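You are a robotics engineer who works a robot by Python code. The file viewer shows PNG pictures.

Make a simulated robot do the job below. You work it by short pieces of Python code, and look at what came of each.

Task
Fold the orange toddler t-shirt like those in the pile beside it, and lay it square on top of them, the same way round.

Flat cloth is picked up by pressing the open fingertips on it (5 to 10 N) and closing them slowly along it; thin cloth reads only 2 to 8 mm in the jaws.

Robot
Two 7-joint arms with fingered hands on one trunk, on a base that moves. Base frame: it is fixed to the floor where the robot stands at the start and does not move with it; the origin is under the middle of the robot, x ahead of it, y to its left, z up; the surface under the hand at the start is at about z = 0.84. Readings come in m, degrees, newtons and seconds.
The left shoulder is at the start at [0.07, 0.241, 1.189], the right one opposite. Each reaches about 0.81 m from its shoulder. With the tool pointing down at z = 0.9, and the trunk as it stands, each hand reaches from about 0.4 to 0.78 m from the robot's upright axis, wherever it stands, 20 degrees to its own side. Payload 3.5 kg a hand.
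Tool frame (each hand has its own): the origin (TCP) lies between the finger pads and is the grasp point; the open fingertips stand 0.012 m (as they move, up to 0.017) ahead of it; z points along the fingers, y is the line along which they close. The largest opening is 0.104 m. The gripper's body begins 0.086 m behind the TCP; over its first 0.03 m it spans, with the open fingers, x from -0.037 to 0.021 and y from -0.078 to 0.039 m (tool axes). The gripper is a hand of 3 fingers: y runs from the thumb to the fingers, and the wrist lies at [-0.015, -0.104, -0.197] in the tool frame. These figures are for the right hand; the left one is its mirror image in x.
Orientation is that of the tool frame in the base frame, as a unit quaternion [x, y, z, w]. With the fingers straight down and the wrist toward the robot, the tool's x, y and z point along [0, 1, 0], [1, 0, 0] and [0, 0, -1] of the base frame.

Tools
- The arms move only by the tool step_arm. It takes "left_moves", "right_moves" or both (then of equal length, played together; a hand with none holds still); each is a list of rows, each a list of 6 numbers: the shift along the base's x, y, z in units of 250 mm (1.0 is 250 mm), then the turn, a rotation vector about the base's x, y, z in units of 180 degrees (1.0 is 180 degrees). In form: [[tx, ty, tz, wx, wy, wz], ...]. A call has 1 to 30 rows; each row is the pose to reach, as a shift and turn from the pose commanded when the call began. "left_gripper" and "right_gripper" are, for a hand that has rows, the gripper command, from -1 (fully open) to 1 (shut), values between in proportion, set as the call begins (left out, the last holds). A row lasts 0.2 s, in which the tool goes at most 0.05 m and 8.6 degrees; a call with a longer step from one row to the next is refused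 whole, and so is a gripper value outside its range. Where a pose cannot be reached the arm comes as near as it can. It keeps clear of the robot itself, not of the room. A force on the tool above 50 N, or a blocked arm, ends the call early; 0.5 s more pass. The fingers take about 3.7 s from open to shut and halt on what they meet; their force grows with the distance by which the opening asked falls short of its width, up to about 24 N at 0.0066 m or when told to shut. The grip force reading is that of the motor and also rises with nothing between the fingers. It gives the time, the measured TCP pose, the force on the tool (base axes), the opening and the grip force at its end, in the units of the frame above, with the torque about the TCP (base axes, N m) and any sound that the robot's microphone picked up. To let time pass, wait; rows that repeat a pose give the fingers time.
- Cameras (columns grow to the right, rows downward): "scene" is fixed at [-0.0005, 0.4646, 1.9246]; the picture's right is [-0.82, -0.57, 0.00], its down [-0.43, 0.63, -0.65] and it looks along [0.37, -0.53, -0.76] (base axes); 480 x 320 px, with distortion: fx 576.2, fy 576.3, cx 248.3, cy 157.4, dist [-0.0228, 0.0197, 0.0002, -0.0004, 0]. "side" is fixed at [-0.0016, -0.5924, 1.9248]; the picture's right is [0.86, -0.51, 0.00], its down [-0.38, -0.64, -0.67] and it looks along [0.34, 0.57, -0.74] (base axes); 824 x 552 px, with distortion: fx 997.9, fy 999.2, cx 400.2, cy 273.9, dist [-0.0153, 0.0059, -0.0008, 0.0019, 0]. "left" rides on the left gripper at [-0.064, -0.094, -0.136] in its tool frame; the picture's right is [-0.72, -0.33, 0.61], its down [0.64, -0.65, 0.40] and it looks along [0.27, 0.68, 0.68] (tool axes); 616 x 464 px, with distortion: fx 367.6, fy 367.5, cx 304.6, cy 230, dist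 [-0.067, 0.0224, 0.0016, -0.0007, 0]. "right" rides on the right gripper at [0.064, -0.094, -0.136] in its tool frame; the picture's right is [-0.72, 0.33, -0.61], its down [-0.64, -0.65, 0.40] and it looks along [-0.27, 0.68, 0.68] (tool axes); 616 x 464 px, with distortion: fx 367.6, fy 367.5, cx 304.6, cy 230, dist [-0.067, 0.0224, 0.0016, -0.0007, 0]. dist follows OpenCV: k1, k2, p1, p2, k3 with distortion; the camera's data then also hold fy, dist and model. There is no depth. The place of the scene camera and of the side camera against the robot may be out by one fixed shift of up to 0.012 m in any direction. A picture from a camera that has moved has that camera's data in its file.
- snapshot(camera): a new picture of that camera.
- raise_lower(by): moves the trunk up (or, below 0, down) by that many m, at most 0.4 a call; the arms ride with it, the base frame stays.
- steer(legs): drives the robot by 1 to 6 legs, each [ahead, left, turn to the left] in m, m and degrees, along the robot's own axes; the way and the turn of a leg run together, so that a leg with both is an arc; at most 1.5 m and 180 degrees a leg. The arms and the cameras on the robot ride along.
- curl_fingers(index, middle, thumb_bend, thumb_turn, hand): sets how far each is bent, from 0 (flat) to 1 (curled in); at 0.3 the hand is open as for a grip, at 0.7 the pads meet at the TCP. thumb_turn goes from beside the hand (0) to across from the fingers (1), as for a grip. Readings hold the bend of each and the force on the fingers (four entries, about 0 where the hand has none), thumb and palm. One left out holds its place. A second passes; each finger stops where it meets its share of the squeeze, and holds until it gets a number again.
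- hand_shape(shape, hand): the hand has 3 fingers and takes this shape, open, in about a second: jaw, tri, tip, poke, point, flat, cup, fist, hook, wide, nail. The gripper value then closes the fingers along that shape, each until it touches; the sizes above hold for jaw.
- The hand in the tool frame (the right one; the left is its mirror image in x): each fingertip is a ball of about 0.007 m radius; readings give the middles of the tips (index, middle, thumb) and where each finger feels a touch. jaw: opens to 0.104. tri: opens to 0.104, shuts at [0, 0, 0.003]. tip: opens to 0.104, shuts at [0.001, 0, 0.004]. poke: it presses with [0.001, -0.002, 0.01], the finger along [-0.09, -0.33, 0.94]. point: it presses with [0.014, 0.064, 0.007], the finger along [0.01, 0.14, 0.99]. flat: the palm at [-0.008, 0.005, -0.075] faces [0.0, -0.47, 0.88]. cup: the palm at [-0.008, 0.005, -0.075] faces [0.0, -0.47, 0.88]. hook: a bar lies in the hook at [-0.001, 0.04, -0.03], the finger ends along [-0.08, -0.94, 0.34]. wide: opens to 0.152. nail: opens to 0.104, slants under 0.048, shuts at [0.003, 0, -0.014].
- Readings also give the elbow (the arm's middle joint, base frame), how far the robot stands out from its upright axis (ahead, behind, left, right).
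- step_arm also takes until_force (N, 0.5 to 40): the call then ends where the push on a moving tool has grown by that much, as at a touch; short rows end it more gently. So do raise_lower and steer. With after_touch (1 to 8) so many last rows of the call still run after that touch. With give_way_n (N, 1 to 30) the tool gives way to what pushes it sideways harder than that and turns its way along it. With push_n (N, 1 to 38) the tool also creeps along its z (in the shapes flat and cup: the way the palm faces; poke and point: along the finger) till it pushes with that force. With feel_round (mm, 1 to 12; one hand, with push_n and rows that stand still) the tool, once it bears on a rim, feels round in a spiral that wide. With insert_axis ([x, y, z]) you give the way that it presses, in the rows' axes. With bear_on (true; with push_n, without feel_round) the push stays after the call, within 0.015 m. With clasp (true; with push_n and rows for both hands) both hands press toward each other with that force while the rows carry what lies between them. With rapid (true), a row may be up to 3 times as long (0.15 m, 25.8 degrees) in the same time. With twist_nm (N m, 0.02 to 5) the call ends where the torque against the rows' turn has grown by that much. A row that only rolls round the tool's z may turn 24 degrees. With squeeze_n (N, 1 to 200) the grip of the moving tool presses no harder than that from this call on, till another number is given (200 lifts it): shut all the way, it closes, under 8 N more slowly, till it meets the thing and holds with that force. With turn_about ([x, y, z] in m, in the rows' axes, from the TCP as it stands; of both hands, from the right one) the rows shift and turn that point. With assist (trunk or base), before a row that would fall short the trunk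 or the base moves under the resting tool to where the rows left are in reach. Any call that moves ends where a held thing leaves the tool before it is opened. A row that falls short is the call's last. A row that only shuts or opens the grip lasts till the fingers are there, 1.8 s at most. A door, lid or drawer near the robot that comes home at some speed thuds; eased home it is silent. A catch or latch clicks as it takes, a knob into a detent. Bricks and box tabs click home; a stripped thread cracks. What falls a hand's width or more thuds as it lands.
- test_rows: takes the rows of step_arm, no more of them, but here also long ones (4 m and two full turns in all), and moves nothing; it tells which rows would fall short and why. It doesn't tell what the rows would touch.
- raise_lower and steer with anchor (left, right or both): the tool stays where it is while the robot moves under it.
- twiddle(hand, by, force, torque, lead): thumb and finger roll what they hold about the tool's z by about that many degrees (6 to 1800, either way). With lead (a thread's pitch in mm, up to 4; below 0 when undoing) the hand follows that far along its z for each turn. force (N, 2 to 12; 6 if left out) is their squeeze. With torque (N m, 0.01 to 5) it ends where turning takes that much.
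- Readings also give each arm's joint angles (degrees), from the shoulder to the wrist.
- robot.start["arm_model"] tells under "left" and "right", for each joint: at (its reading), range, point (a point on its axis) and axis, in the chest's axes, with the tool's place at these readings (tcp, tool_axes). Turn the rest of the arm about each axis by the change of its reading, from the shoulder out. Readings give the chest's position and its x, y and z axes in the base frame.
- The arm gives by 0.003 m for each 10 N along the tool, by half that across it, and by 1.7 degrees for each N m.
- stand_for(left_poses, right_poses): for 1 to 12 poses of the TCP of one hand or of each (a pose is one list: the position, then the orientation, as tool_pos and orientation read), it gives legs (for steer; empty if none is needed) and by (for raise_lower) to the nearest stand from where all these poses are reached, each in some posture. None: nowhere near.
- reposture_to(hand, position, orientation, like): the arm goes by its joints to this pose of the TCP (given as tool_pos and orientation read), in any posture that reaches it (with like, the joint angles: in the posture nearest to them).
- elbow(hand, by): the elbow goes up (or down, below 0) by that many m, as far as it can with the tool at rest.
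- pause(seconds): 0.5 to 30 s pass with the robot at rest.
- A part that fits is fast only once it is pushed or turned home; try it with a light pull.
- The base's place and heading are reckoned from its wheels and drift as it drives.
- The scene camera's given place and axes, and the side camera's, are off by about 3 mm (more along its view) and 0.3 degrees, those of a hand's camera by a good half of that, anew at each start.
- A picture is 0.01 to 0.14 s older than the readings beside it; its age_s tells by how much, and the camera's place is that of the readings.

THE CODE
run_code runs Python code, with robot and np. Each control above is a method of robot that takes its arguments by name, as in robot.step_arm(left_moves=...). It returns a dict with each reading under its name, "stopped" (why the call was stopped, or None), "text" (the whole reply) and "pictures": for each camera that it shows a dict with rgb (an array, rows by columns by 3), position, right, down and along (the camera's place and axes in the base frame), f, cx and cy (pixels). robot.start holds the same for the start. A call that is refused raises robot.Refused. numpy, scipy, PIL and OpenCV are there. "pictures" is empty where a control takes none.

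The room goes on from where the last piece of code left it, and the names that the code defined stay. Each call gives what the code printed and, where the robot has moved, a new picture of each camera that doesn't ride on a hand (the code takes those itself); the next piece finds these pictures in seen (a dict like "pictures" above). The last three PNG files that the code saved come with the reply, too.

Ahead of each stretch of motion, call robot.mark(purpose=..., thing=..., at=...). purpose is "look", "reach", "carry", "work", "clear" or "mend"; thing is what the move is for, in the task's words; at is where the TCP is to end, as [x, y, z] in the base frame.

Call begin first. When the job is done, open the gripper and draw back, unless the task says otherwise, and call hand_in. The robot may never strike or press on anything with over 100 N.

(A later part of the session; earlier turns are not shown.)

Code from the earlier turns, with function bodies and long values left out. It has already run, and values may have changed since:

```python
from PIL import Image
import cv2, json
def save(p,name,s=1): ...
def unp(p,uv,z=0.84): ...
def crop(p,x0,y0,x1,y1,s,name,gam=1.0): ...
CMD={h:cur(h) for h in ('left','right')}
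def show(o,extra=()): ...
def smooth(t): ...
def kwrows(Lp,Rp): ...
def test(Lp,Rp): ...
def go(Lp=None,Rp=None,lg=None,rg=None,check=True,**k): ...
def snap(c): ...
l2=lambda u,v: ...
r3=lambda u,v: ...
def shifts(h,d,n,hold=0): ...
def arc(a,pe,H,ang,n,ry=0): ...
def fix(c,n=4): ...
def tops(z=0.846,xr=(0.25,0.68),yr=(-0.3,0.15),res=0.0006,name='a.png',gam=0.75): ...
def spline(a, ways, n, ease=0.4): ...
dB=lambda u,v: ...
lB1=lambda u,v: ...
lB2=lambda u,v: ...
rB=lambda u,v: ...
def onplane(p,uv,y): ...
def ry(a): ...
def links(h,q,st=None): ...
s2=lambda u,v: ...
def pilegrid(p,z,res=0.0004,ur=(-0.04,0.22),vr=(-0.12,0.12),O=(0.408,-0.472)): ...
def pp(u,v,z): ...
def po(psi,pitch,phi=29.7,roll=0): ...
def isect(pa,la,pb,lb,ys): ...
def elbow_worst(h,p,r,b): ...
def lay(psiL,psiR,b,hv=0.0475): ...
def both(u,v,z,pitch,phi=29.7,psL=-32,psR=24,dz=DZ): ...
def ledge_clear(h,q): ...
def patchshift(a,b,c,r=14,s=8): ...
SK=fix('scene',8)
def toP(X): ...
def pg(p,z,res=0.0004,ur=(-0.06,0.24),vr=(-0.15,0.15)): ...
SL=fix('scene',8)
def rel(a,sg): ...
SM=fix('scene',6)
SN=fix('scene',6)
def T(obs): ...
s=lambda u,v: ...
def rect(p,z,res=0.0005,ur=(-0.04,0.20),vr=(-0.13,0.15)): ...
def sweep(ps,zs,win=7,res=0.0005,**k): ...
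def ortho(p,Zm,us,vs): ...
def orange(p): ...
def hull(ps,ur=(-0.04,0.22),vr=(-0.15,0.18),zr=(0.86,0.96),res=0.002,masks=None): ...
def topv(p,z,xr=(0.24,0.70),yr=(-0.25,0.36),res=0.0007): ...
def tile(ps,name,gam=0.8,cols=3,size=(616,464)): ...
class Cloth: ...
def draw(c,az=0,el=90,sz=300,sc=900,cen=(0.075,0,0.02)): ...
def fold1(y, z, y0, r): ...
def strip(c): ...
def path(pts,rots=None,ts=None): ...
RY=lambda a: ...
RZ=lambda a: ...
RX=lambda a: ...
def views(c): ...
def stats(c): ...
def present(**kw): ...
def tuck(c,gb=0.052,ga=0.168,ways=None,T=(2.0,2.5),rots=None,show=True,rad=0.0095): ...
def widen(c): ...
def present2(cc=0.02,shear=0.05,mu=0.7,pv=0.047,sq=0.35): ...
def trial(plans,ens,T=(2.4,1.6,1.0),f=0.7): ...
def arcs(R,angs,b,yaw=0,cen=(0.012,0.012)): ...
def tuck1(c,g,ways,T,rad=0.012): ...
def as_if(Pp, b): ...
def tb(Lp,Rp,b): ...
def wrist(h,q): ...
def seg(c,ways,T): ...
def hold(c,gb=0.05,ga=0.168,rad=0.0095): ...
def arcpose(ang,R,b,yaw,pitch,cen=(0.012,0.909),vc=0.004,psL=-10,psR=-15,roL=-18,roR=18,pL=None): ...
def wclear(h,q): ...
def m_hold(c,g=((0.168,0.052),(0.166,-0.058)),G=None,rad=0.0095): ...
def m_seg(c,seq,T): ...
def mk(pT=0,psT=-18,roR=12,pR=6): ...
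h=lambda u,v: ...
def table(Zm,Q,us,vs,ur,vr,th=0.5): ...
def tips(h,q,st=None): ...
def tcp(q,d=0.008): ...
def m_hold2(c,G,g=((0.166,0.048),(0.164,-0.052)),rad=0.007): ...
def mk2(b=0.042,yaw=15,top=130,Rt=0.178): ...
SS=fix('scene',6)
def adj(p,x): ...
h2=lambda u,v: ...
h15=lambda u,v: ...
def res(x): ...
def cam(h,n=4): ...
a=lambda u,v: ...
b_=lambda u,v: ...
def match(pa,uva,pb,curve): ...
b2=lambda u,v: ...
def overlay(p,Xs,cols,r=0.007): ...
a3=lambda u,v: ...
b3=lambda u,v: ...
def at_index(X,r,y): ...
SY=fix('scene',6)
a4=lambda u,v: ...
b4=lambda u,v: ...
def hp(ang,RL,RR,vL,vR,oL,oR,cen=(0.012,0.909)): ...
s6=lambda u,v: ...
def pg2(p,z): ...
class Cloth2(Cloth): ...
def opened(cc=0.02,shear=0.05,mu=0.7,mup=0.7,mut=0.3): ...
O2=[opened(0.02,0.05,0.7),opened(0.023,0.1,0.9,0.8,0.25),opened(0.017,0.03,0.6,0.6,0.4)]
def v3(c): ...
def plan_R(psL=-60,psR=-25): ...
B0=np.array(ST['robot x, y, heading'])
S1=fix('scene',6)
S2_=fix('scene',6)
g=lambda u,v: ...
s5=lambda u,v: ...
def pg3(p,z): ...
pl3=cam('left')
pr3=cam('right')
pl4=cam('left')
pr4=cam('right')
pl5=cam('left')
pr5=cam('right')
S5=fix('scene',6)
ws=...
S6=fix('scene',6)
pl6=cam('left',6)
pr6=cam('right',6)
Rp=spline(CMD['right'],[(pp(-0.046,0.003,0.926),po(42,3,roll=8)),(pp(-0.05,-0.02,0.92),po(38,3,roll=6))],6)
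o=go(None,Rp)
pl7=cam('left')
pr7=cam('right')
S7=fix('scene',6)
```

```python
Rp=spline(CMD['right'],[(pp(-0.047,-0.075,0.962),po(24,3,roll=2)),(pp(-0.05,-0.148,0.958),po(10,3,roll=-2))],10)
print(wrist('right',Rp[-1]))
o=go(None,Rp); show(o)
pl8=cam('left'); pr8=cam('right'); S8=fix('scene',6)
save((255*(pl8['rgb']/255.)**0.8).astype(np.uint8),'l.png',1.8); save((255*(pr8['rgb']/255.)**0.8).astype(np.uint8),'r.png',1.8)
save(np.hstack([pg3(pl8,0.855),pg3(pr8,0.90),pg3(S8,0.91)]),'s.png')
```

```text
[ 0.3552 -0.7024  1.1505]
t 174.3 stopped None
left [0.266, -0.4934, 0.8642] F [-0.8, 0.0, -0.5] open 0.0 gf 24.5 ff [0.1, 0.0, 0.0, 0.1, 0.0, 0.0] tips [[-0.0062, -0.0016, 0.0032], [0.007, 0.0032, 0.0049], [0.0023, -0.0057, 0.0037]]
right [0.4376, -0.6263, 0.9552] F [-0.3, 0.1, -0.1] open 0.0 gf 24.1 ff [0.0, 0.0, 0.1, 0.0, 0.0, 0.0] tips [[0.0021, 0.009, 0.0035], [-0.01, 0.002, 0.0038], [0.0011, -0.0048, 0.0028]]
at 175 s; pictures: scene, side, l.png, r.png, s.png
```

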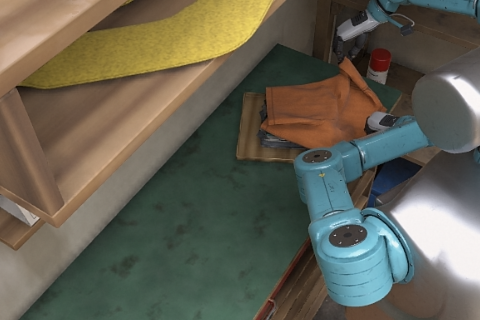

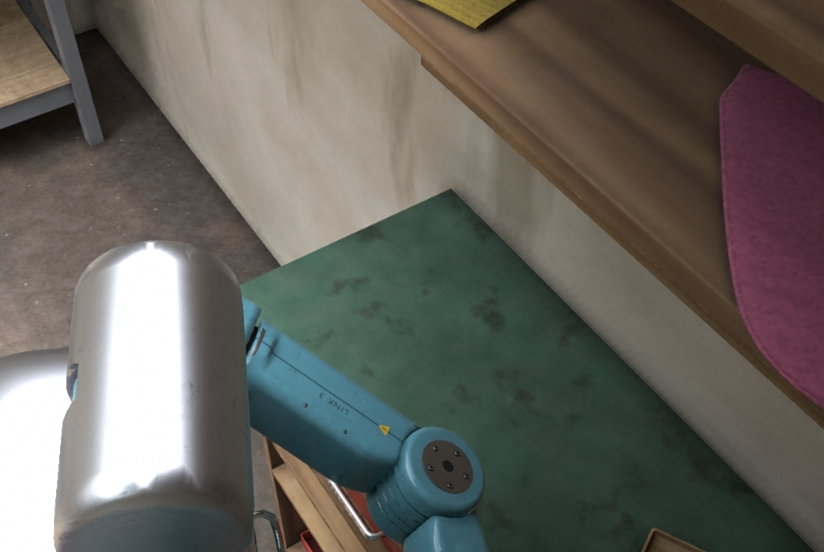

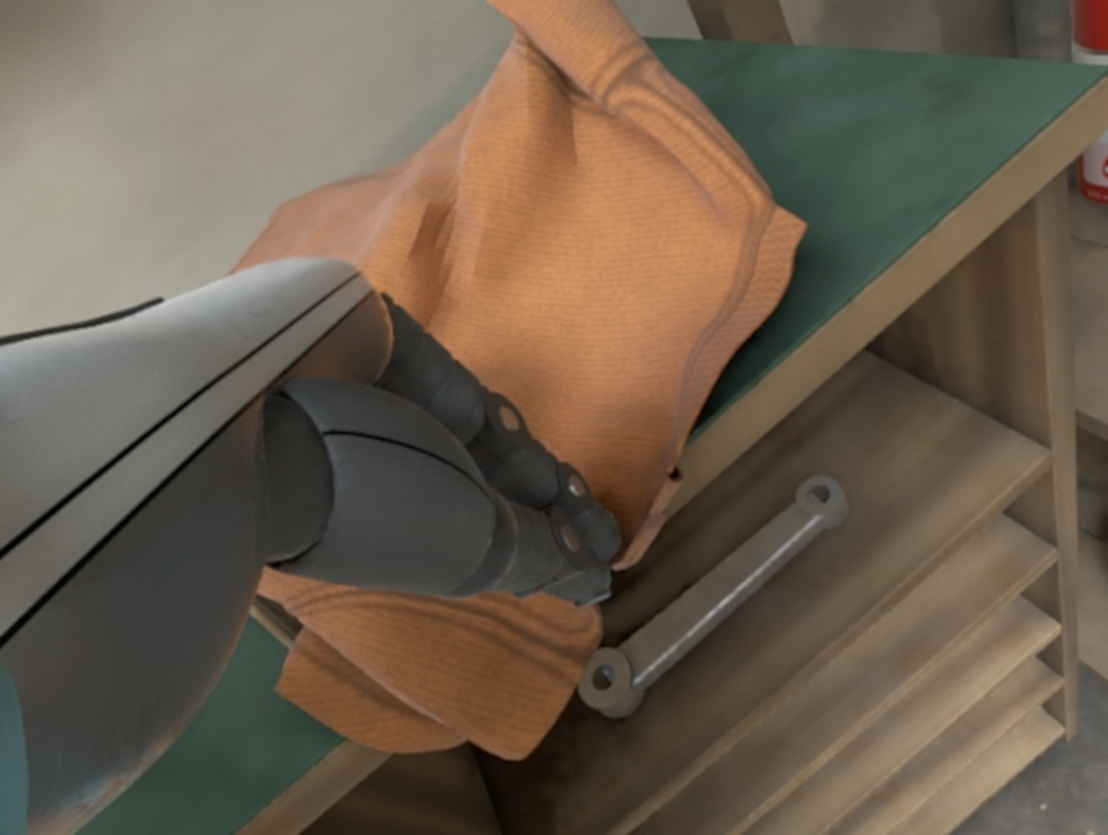

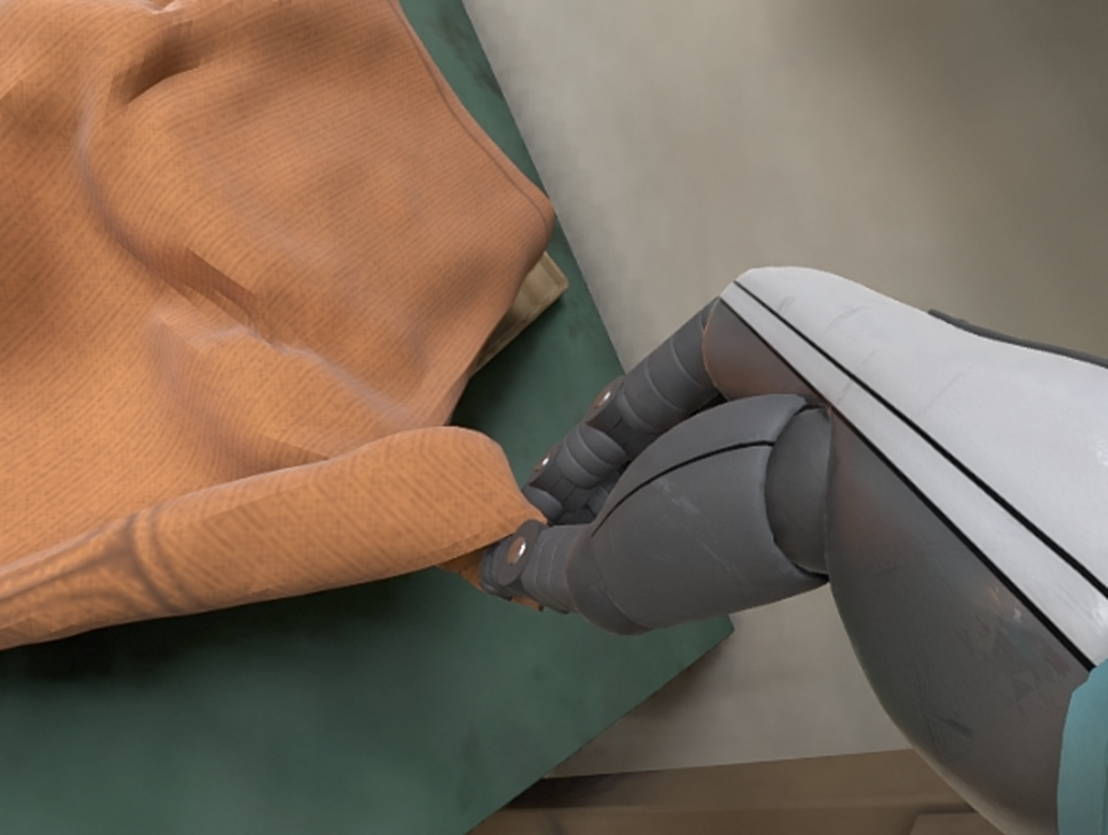

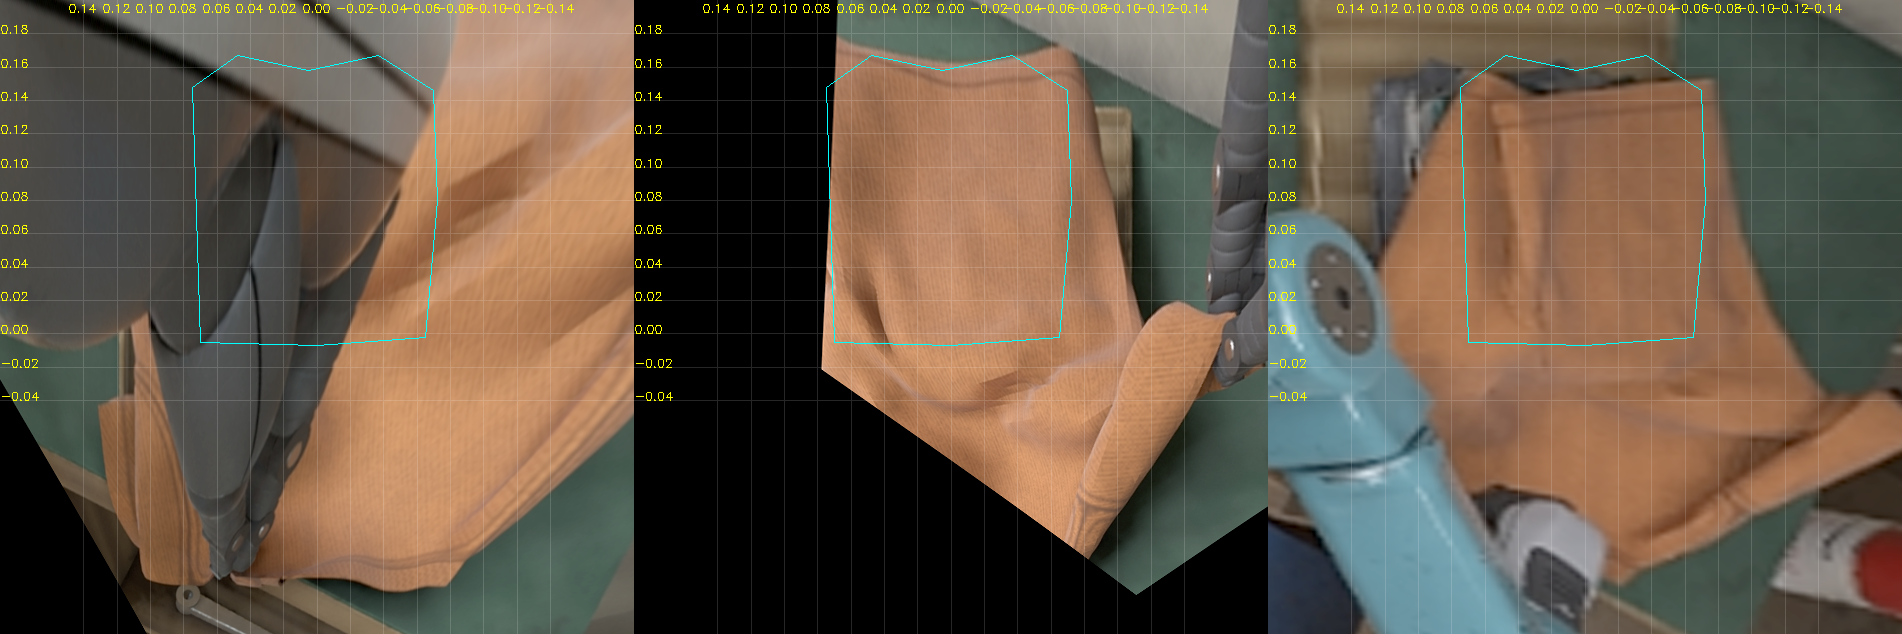

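```python
print({h:(np.round(toP(CMD[h][0]),3)) for h in CMD})
```

```text
{'left': array([-0.134,  0.052,  0.864]), 'right': array([-0.05 , -0.148,  0.958])}
at 175 s; pictures: none, as the robot has not moved
```

```python
S=fix('scene'); D=fix('side'); pl=cam('left'); pr=cam('right')
crop(S,200,30,440,230,4,'a.png',0.8)
im=np.hstack([pl['rgb'],pr['rgb']]); save(im,'b.png',1.5)
crop(D,400,150,824,552,2,'c.png',0.8)
```

```text
at 175 s; pictures: a.png, b.png, c.png
```

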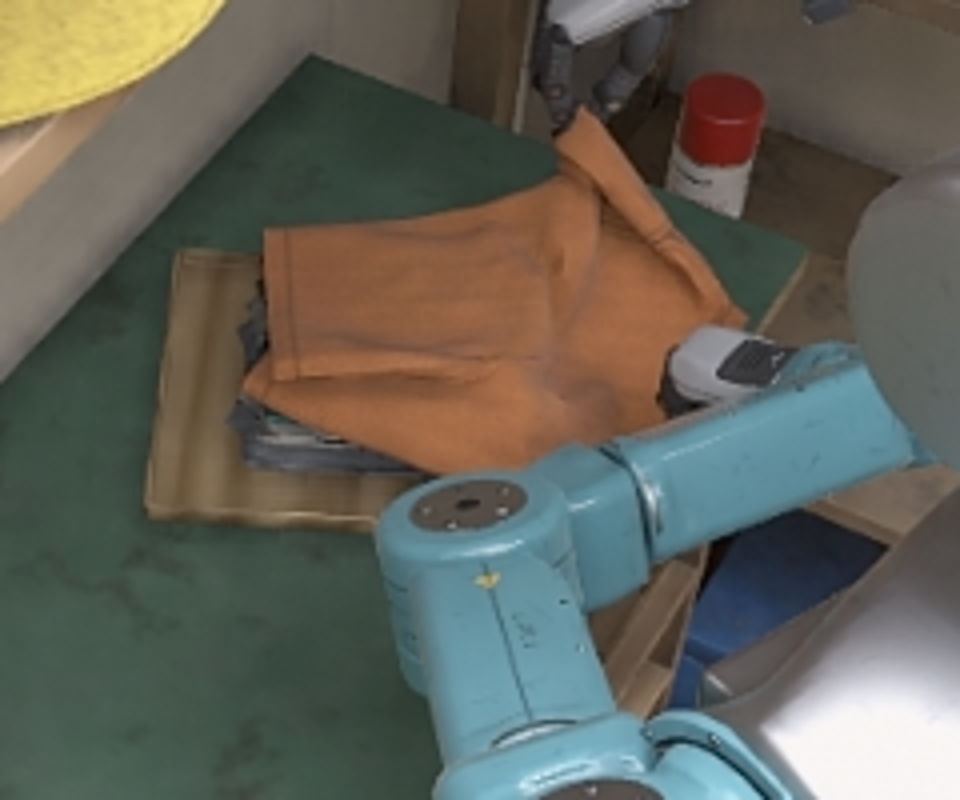

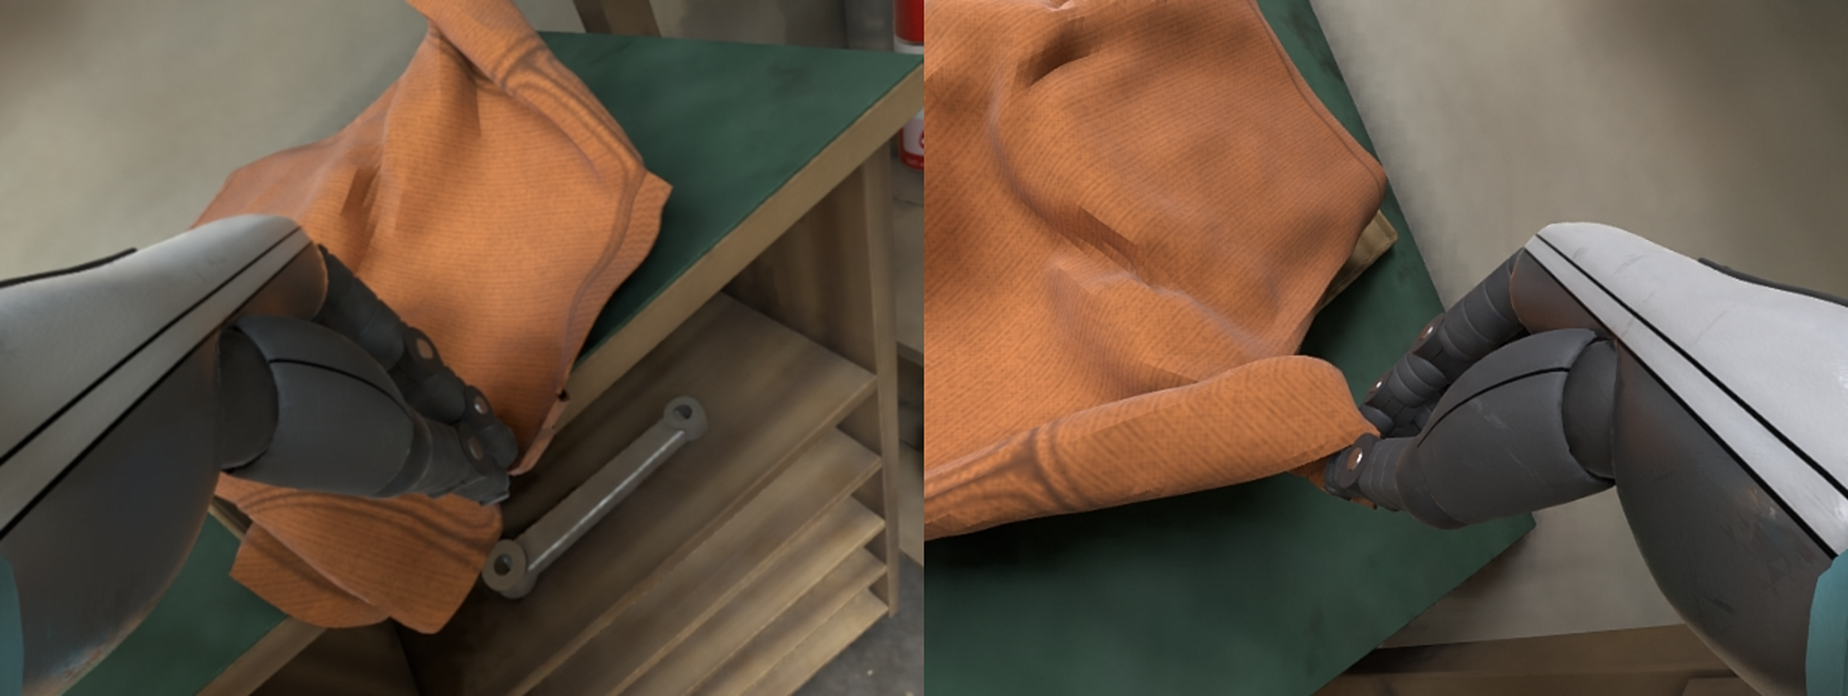

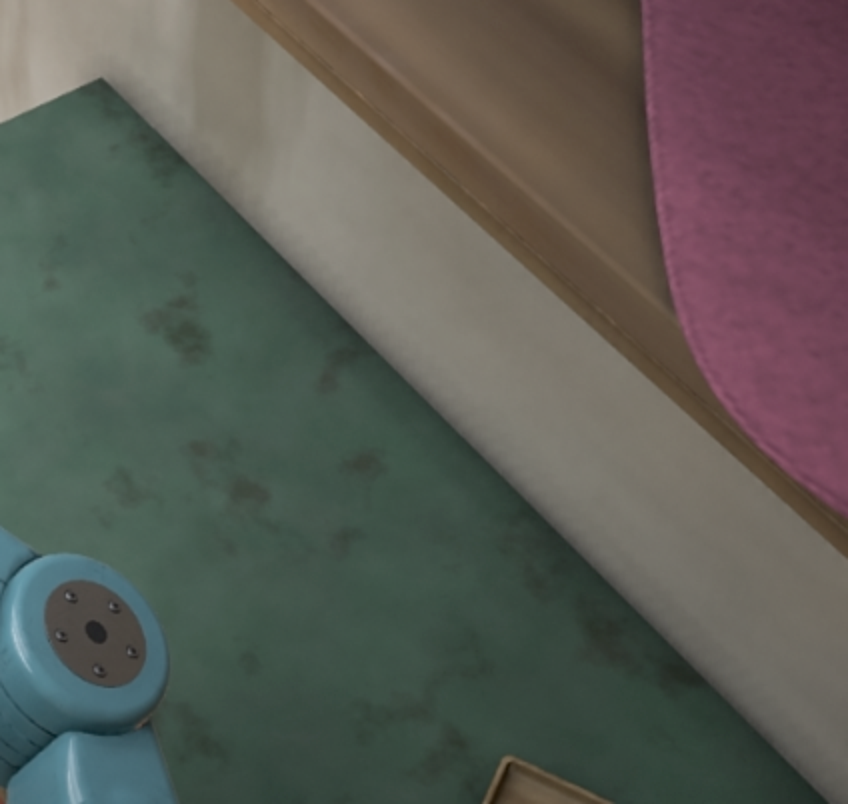

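```python
c=O2[0]
print(c.uv.min(0),c.uv.max(0), c.uv.shape)
im=np.full((700,900,3),40,np.uint8)
for q in c.quads:
    P_=np.c_[450-c.uv[q,1]*1800,350-c.uv[q,0]*1800].astype(np.int32); cv2.polylines(im,[P_],True,(240,140,60),1)
save(im,'a.png')
S=fix('scene'); pl=cam('left'); pr=cam('right')
im=np.hstack([pg3(S,0.90),pg3(pl,0.86),pg3(pr,0.895)]); save(im,'b.png')
save(robot.start['pictures']['side'],'c.png',1.5)
```

```text
[-0.176 -0.216] [0.176 0.216] (1669, 2)
at 175 s; pictures: a.png, b.png, c.png
```

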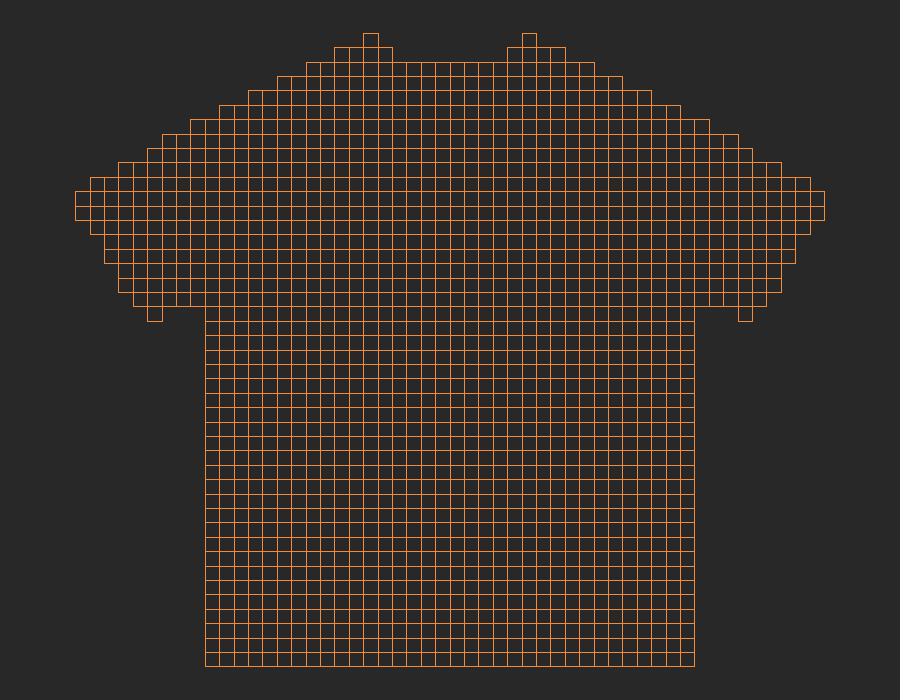

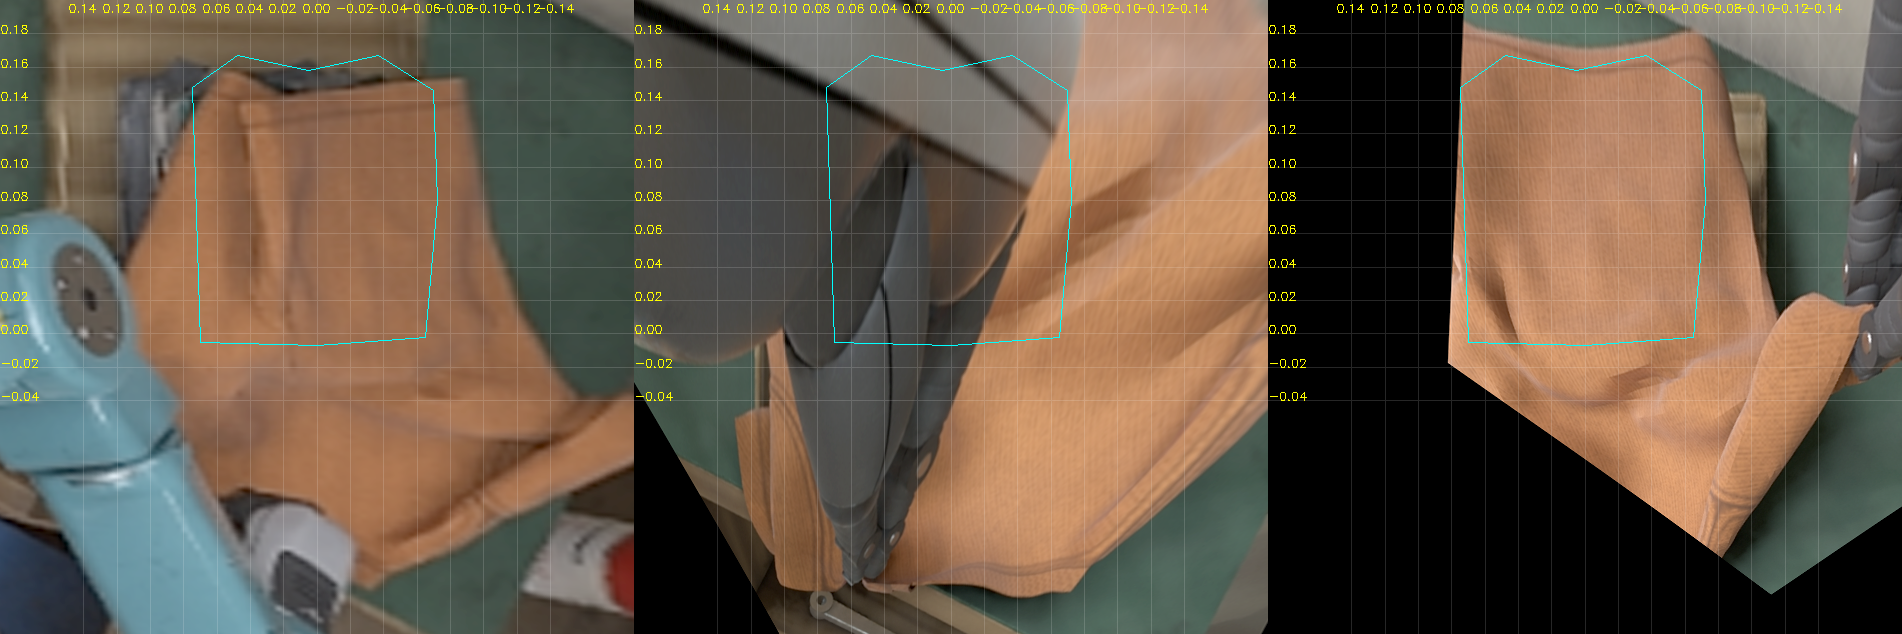

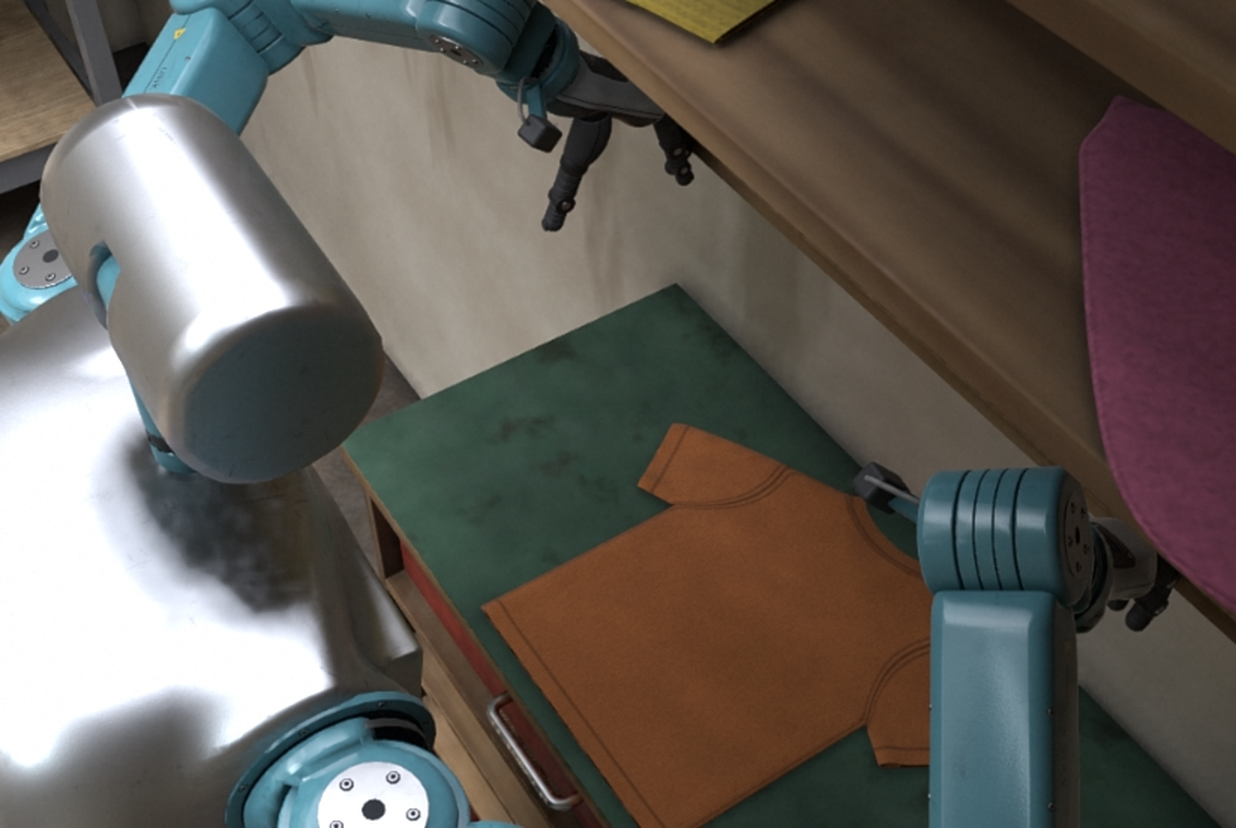

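```python
def cr2(p,x0,y0,x1,y1,s,gam=0.8):
    a=(255*(p['rgb']/255.)**gam).astype(np.uint8)
    return np.array(Image.fromarray(a[y0:y1,x0:x1]).resize(((x1-x0)*s,(y1-y0)*s),Image.BICUBIC))
ims=[cr2(p,230,40,400,180,4) for p in (S1,S2_,S5,S6,S7,S8)]
save(np.vstack([np.hstack(ims[:3]),np.hstack(ims[3:])]),'a.png')
save(np.vstack([np.hstack([p['rgb'] for p in (pr3,pr4,pr5)]),np.hstack([p['rgb'] for p in (pr6,pr7,pr8)])]),'b.png')
save(np.vstack([np.hstack([p['rgb'] for p in (pl3,pl4,pl5)]),np.hstack([p['rgb'] for p in (pl6,pl7,pl8)])]),'c.png')
```

```text
at 175 s; pictures: b.png, c.png
```

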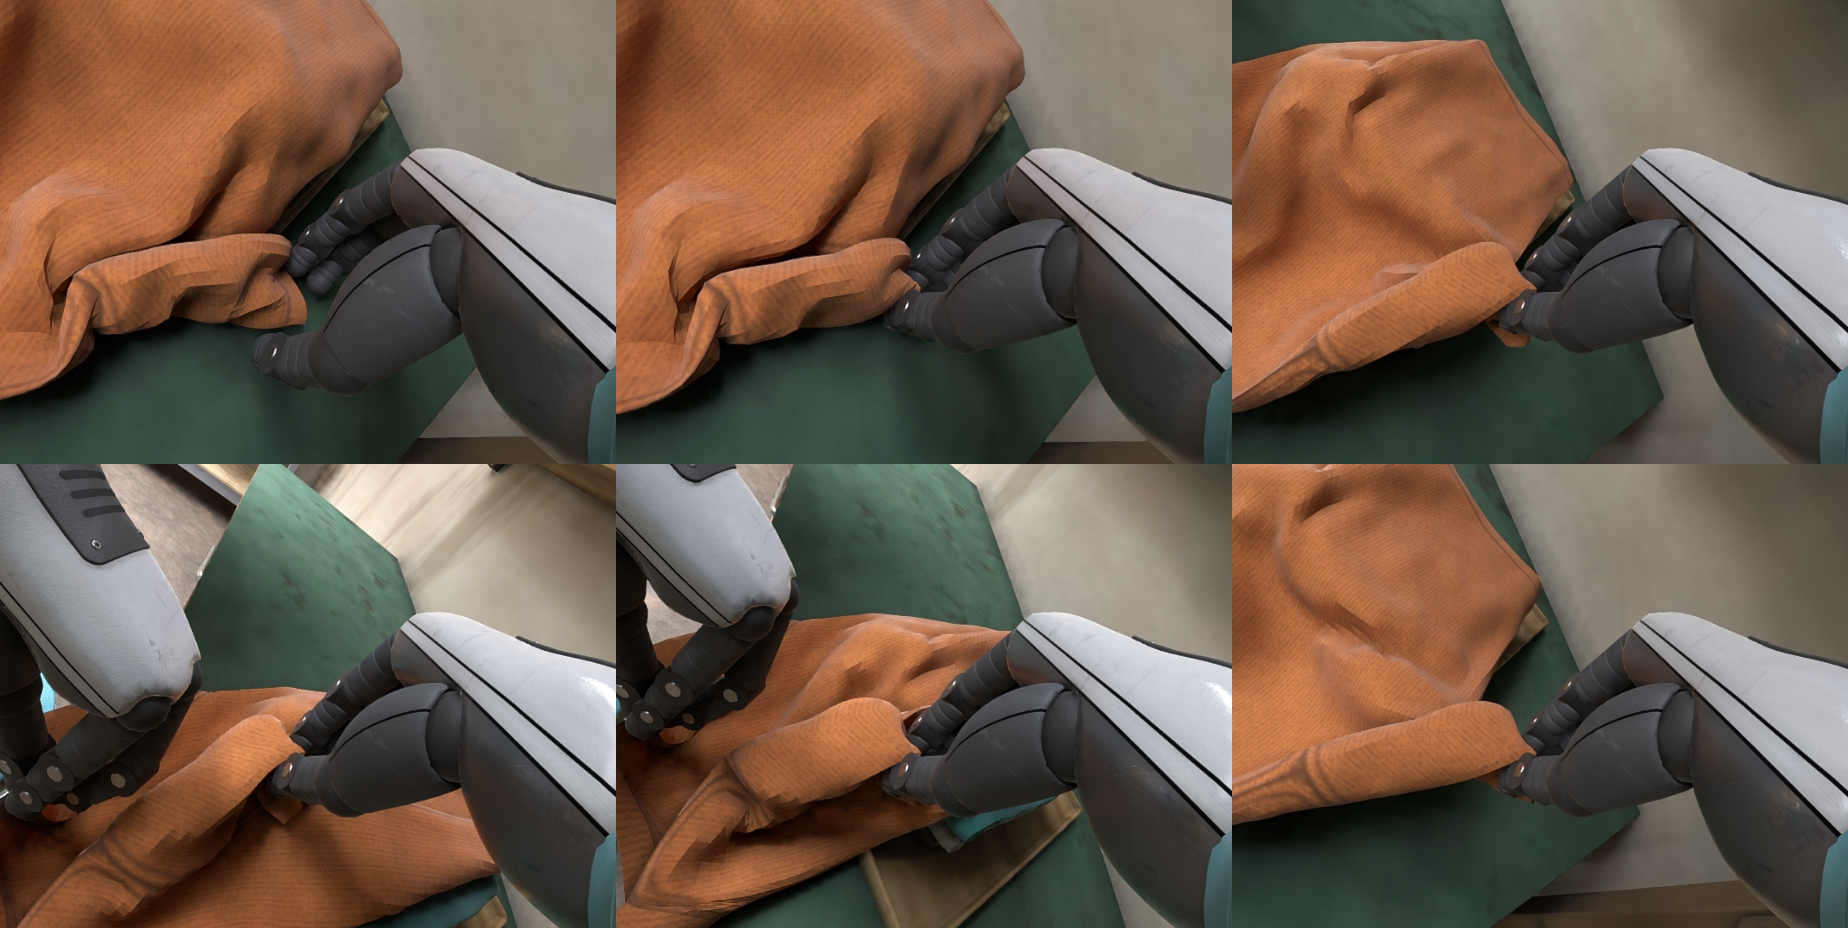

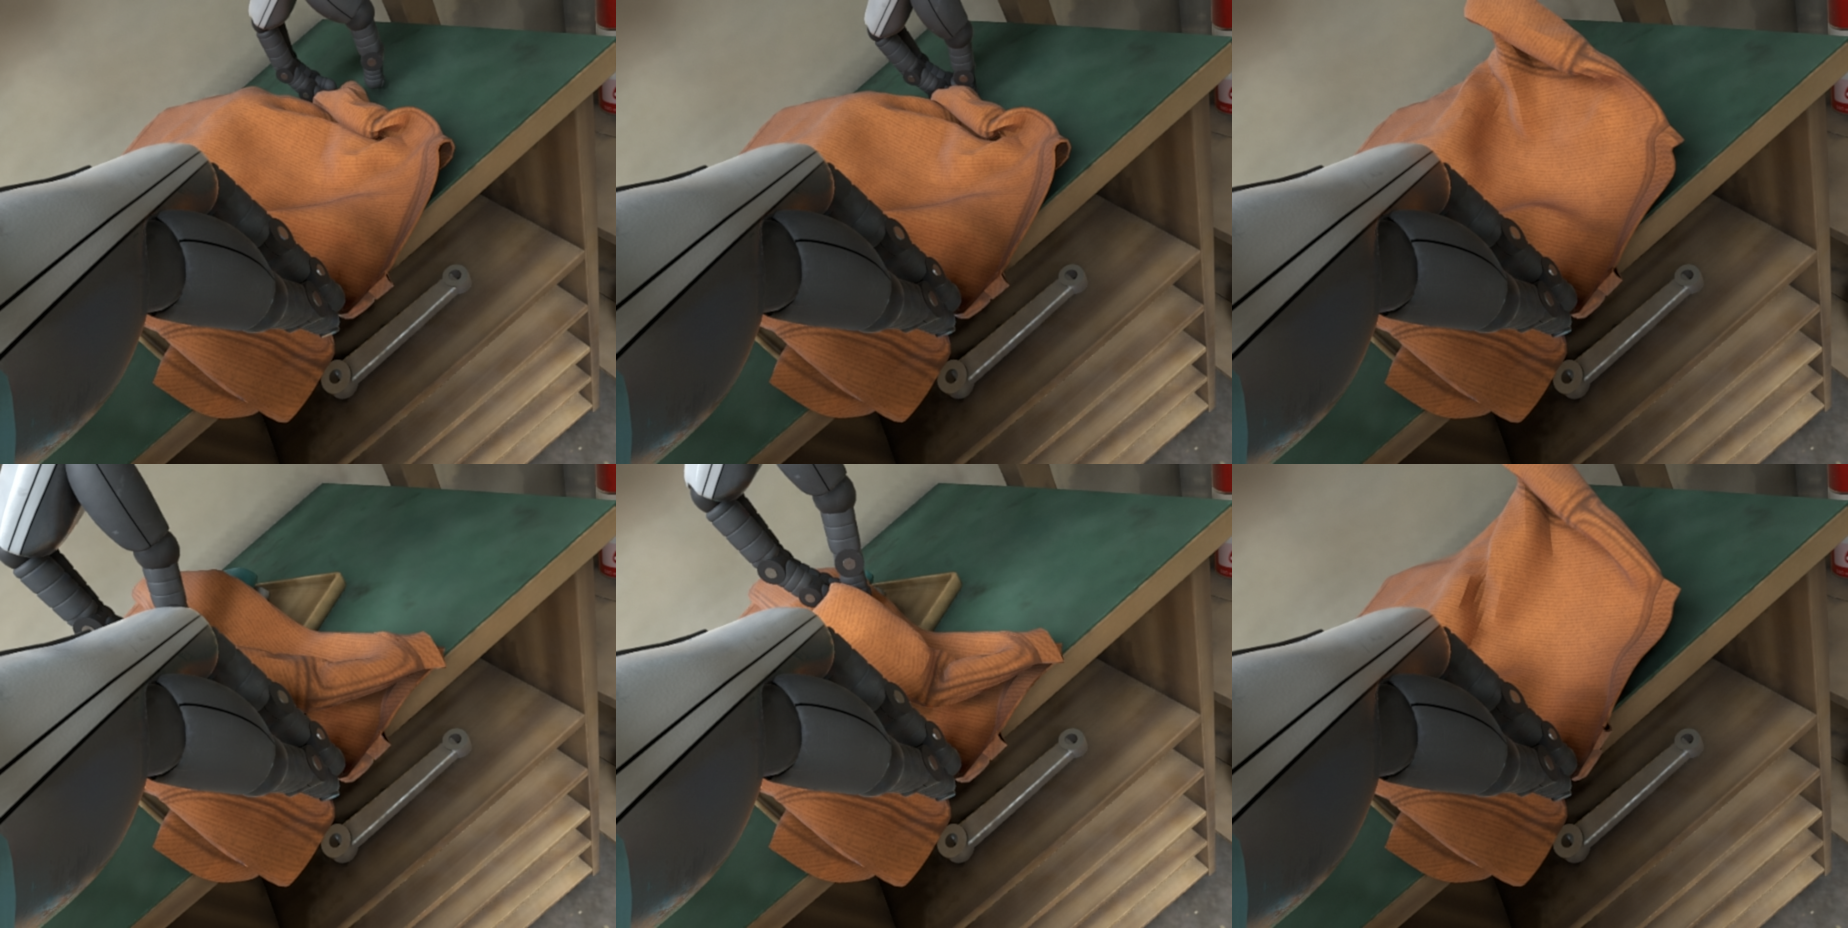

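View a.png

```text
The path a.png is not an absolute path, it should start with `/`. Maybe you meant /a.png?
```

```python
ims=[cr2(p,230,40,400,180,4) for p in (S1,S2_,S5,S6,S7,S8)]
save(np.vstack([np.hstack(ims[:3]),np.hstack(ims[3:])]),'d.png')
ims=[cr2(p,230,40,400,180,4) for p in (SK,SL,SM,SN,SS,SY)]
save(np.vstack([np.hstack(ims[:3]),np.hstack(ims[3:])]),'e.png')
```

```text
at 175 s; pictures: none, as the robot has not moved
```

```python
import os
print(os.getcwd())
ims=[cr2(p,230,40,385,180,4) for p in (S1,S2_,S5,S6,S7,S8)]
save(np.vstack([np.hstack(ims[:3]),np.hstack(ims[3:])]),'a.png')
ims=[cr2(p,230,40,385,180,4) for p in (SK,SL,SM,SN,SS,SY)]
save(np.vstack([np.hstack(ims[:3]),np.hstack(ims[3:])]),'b.png')
```

```text
/workdir/runs/start0
at 175 s; pictures: a.png, b.png
```

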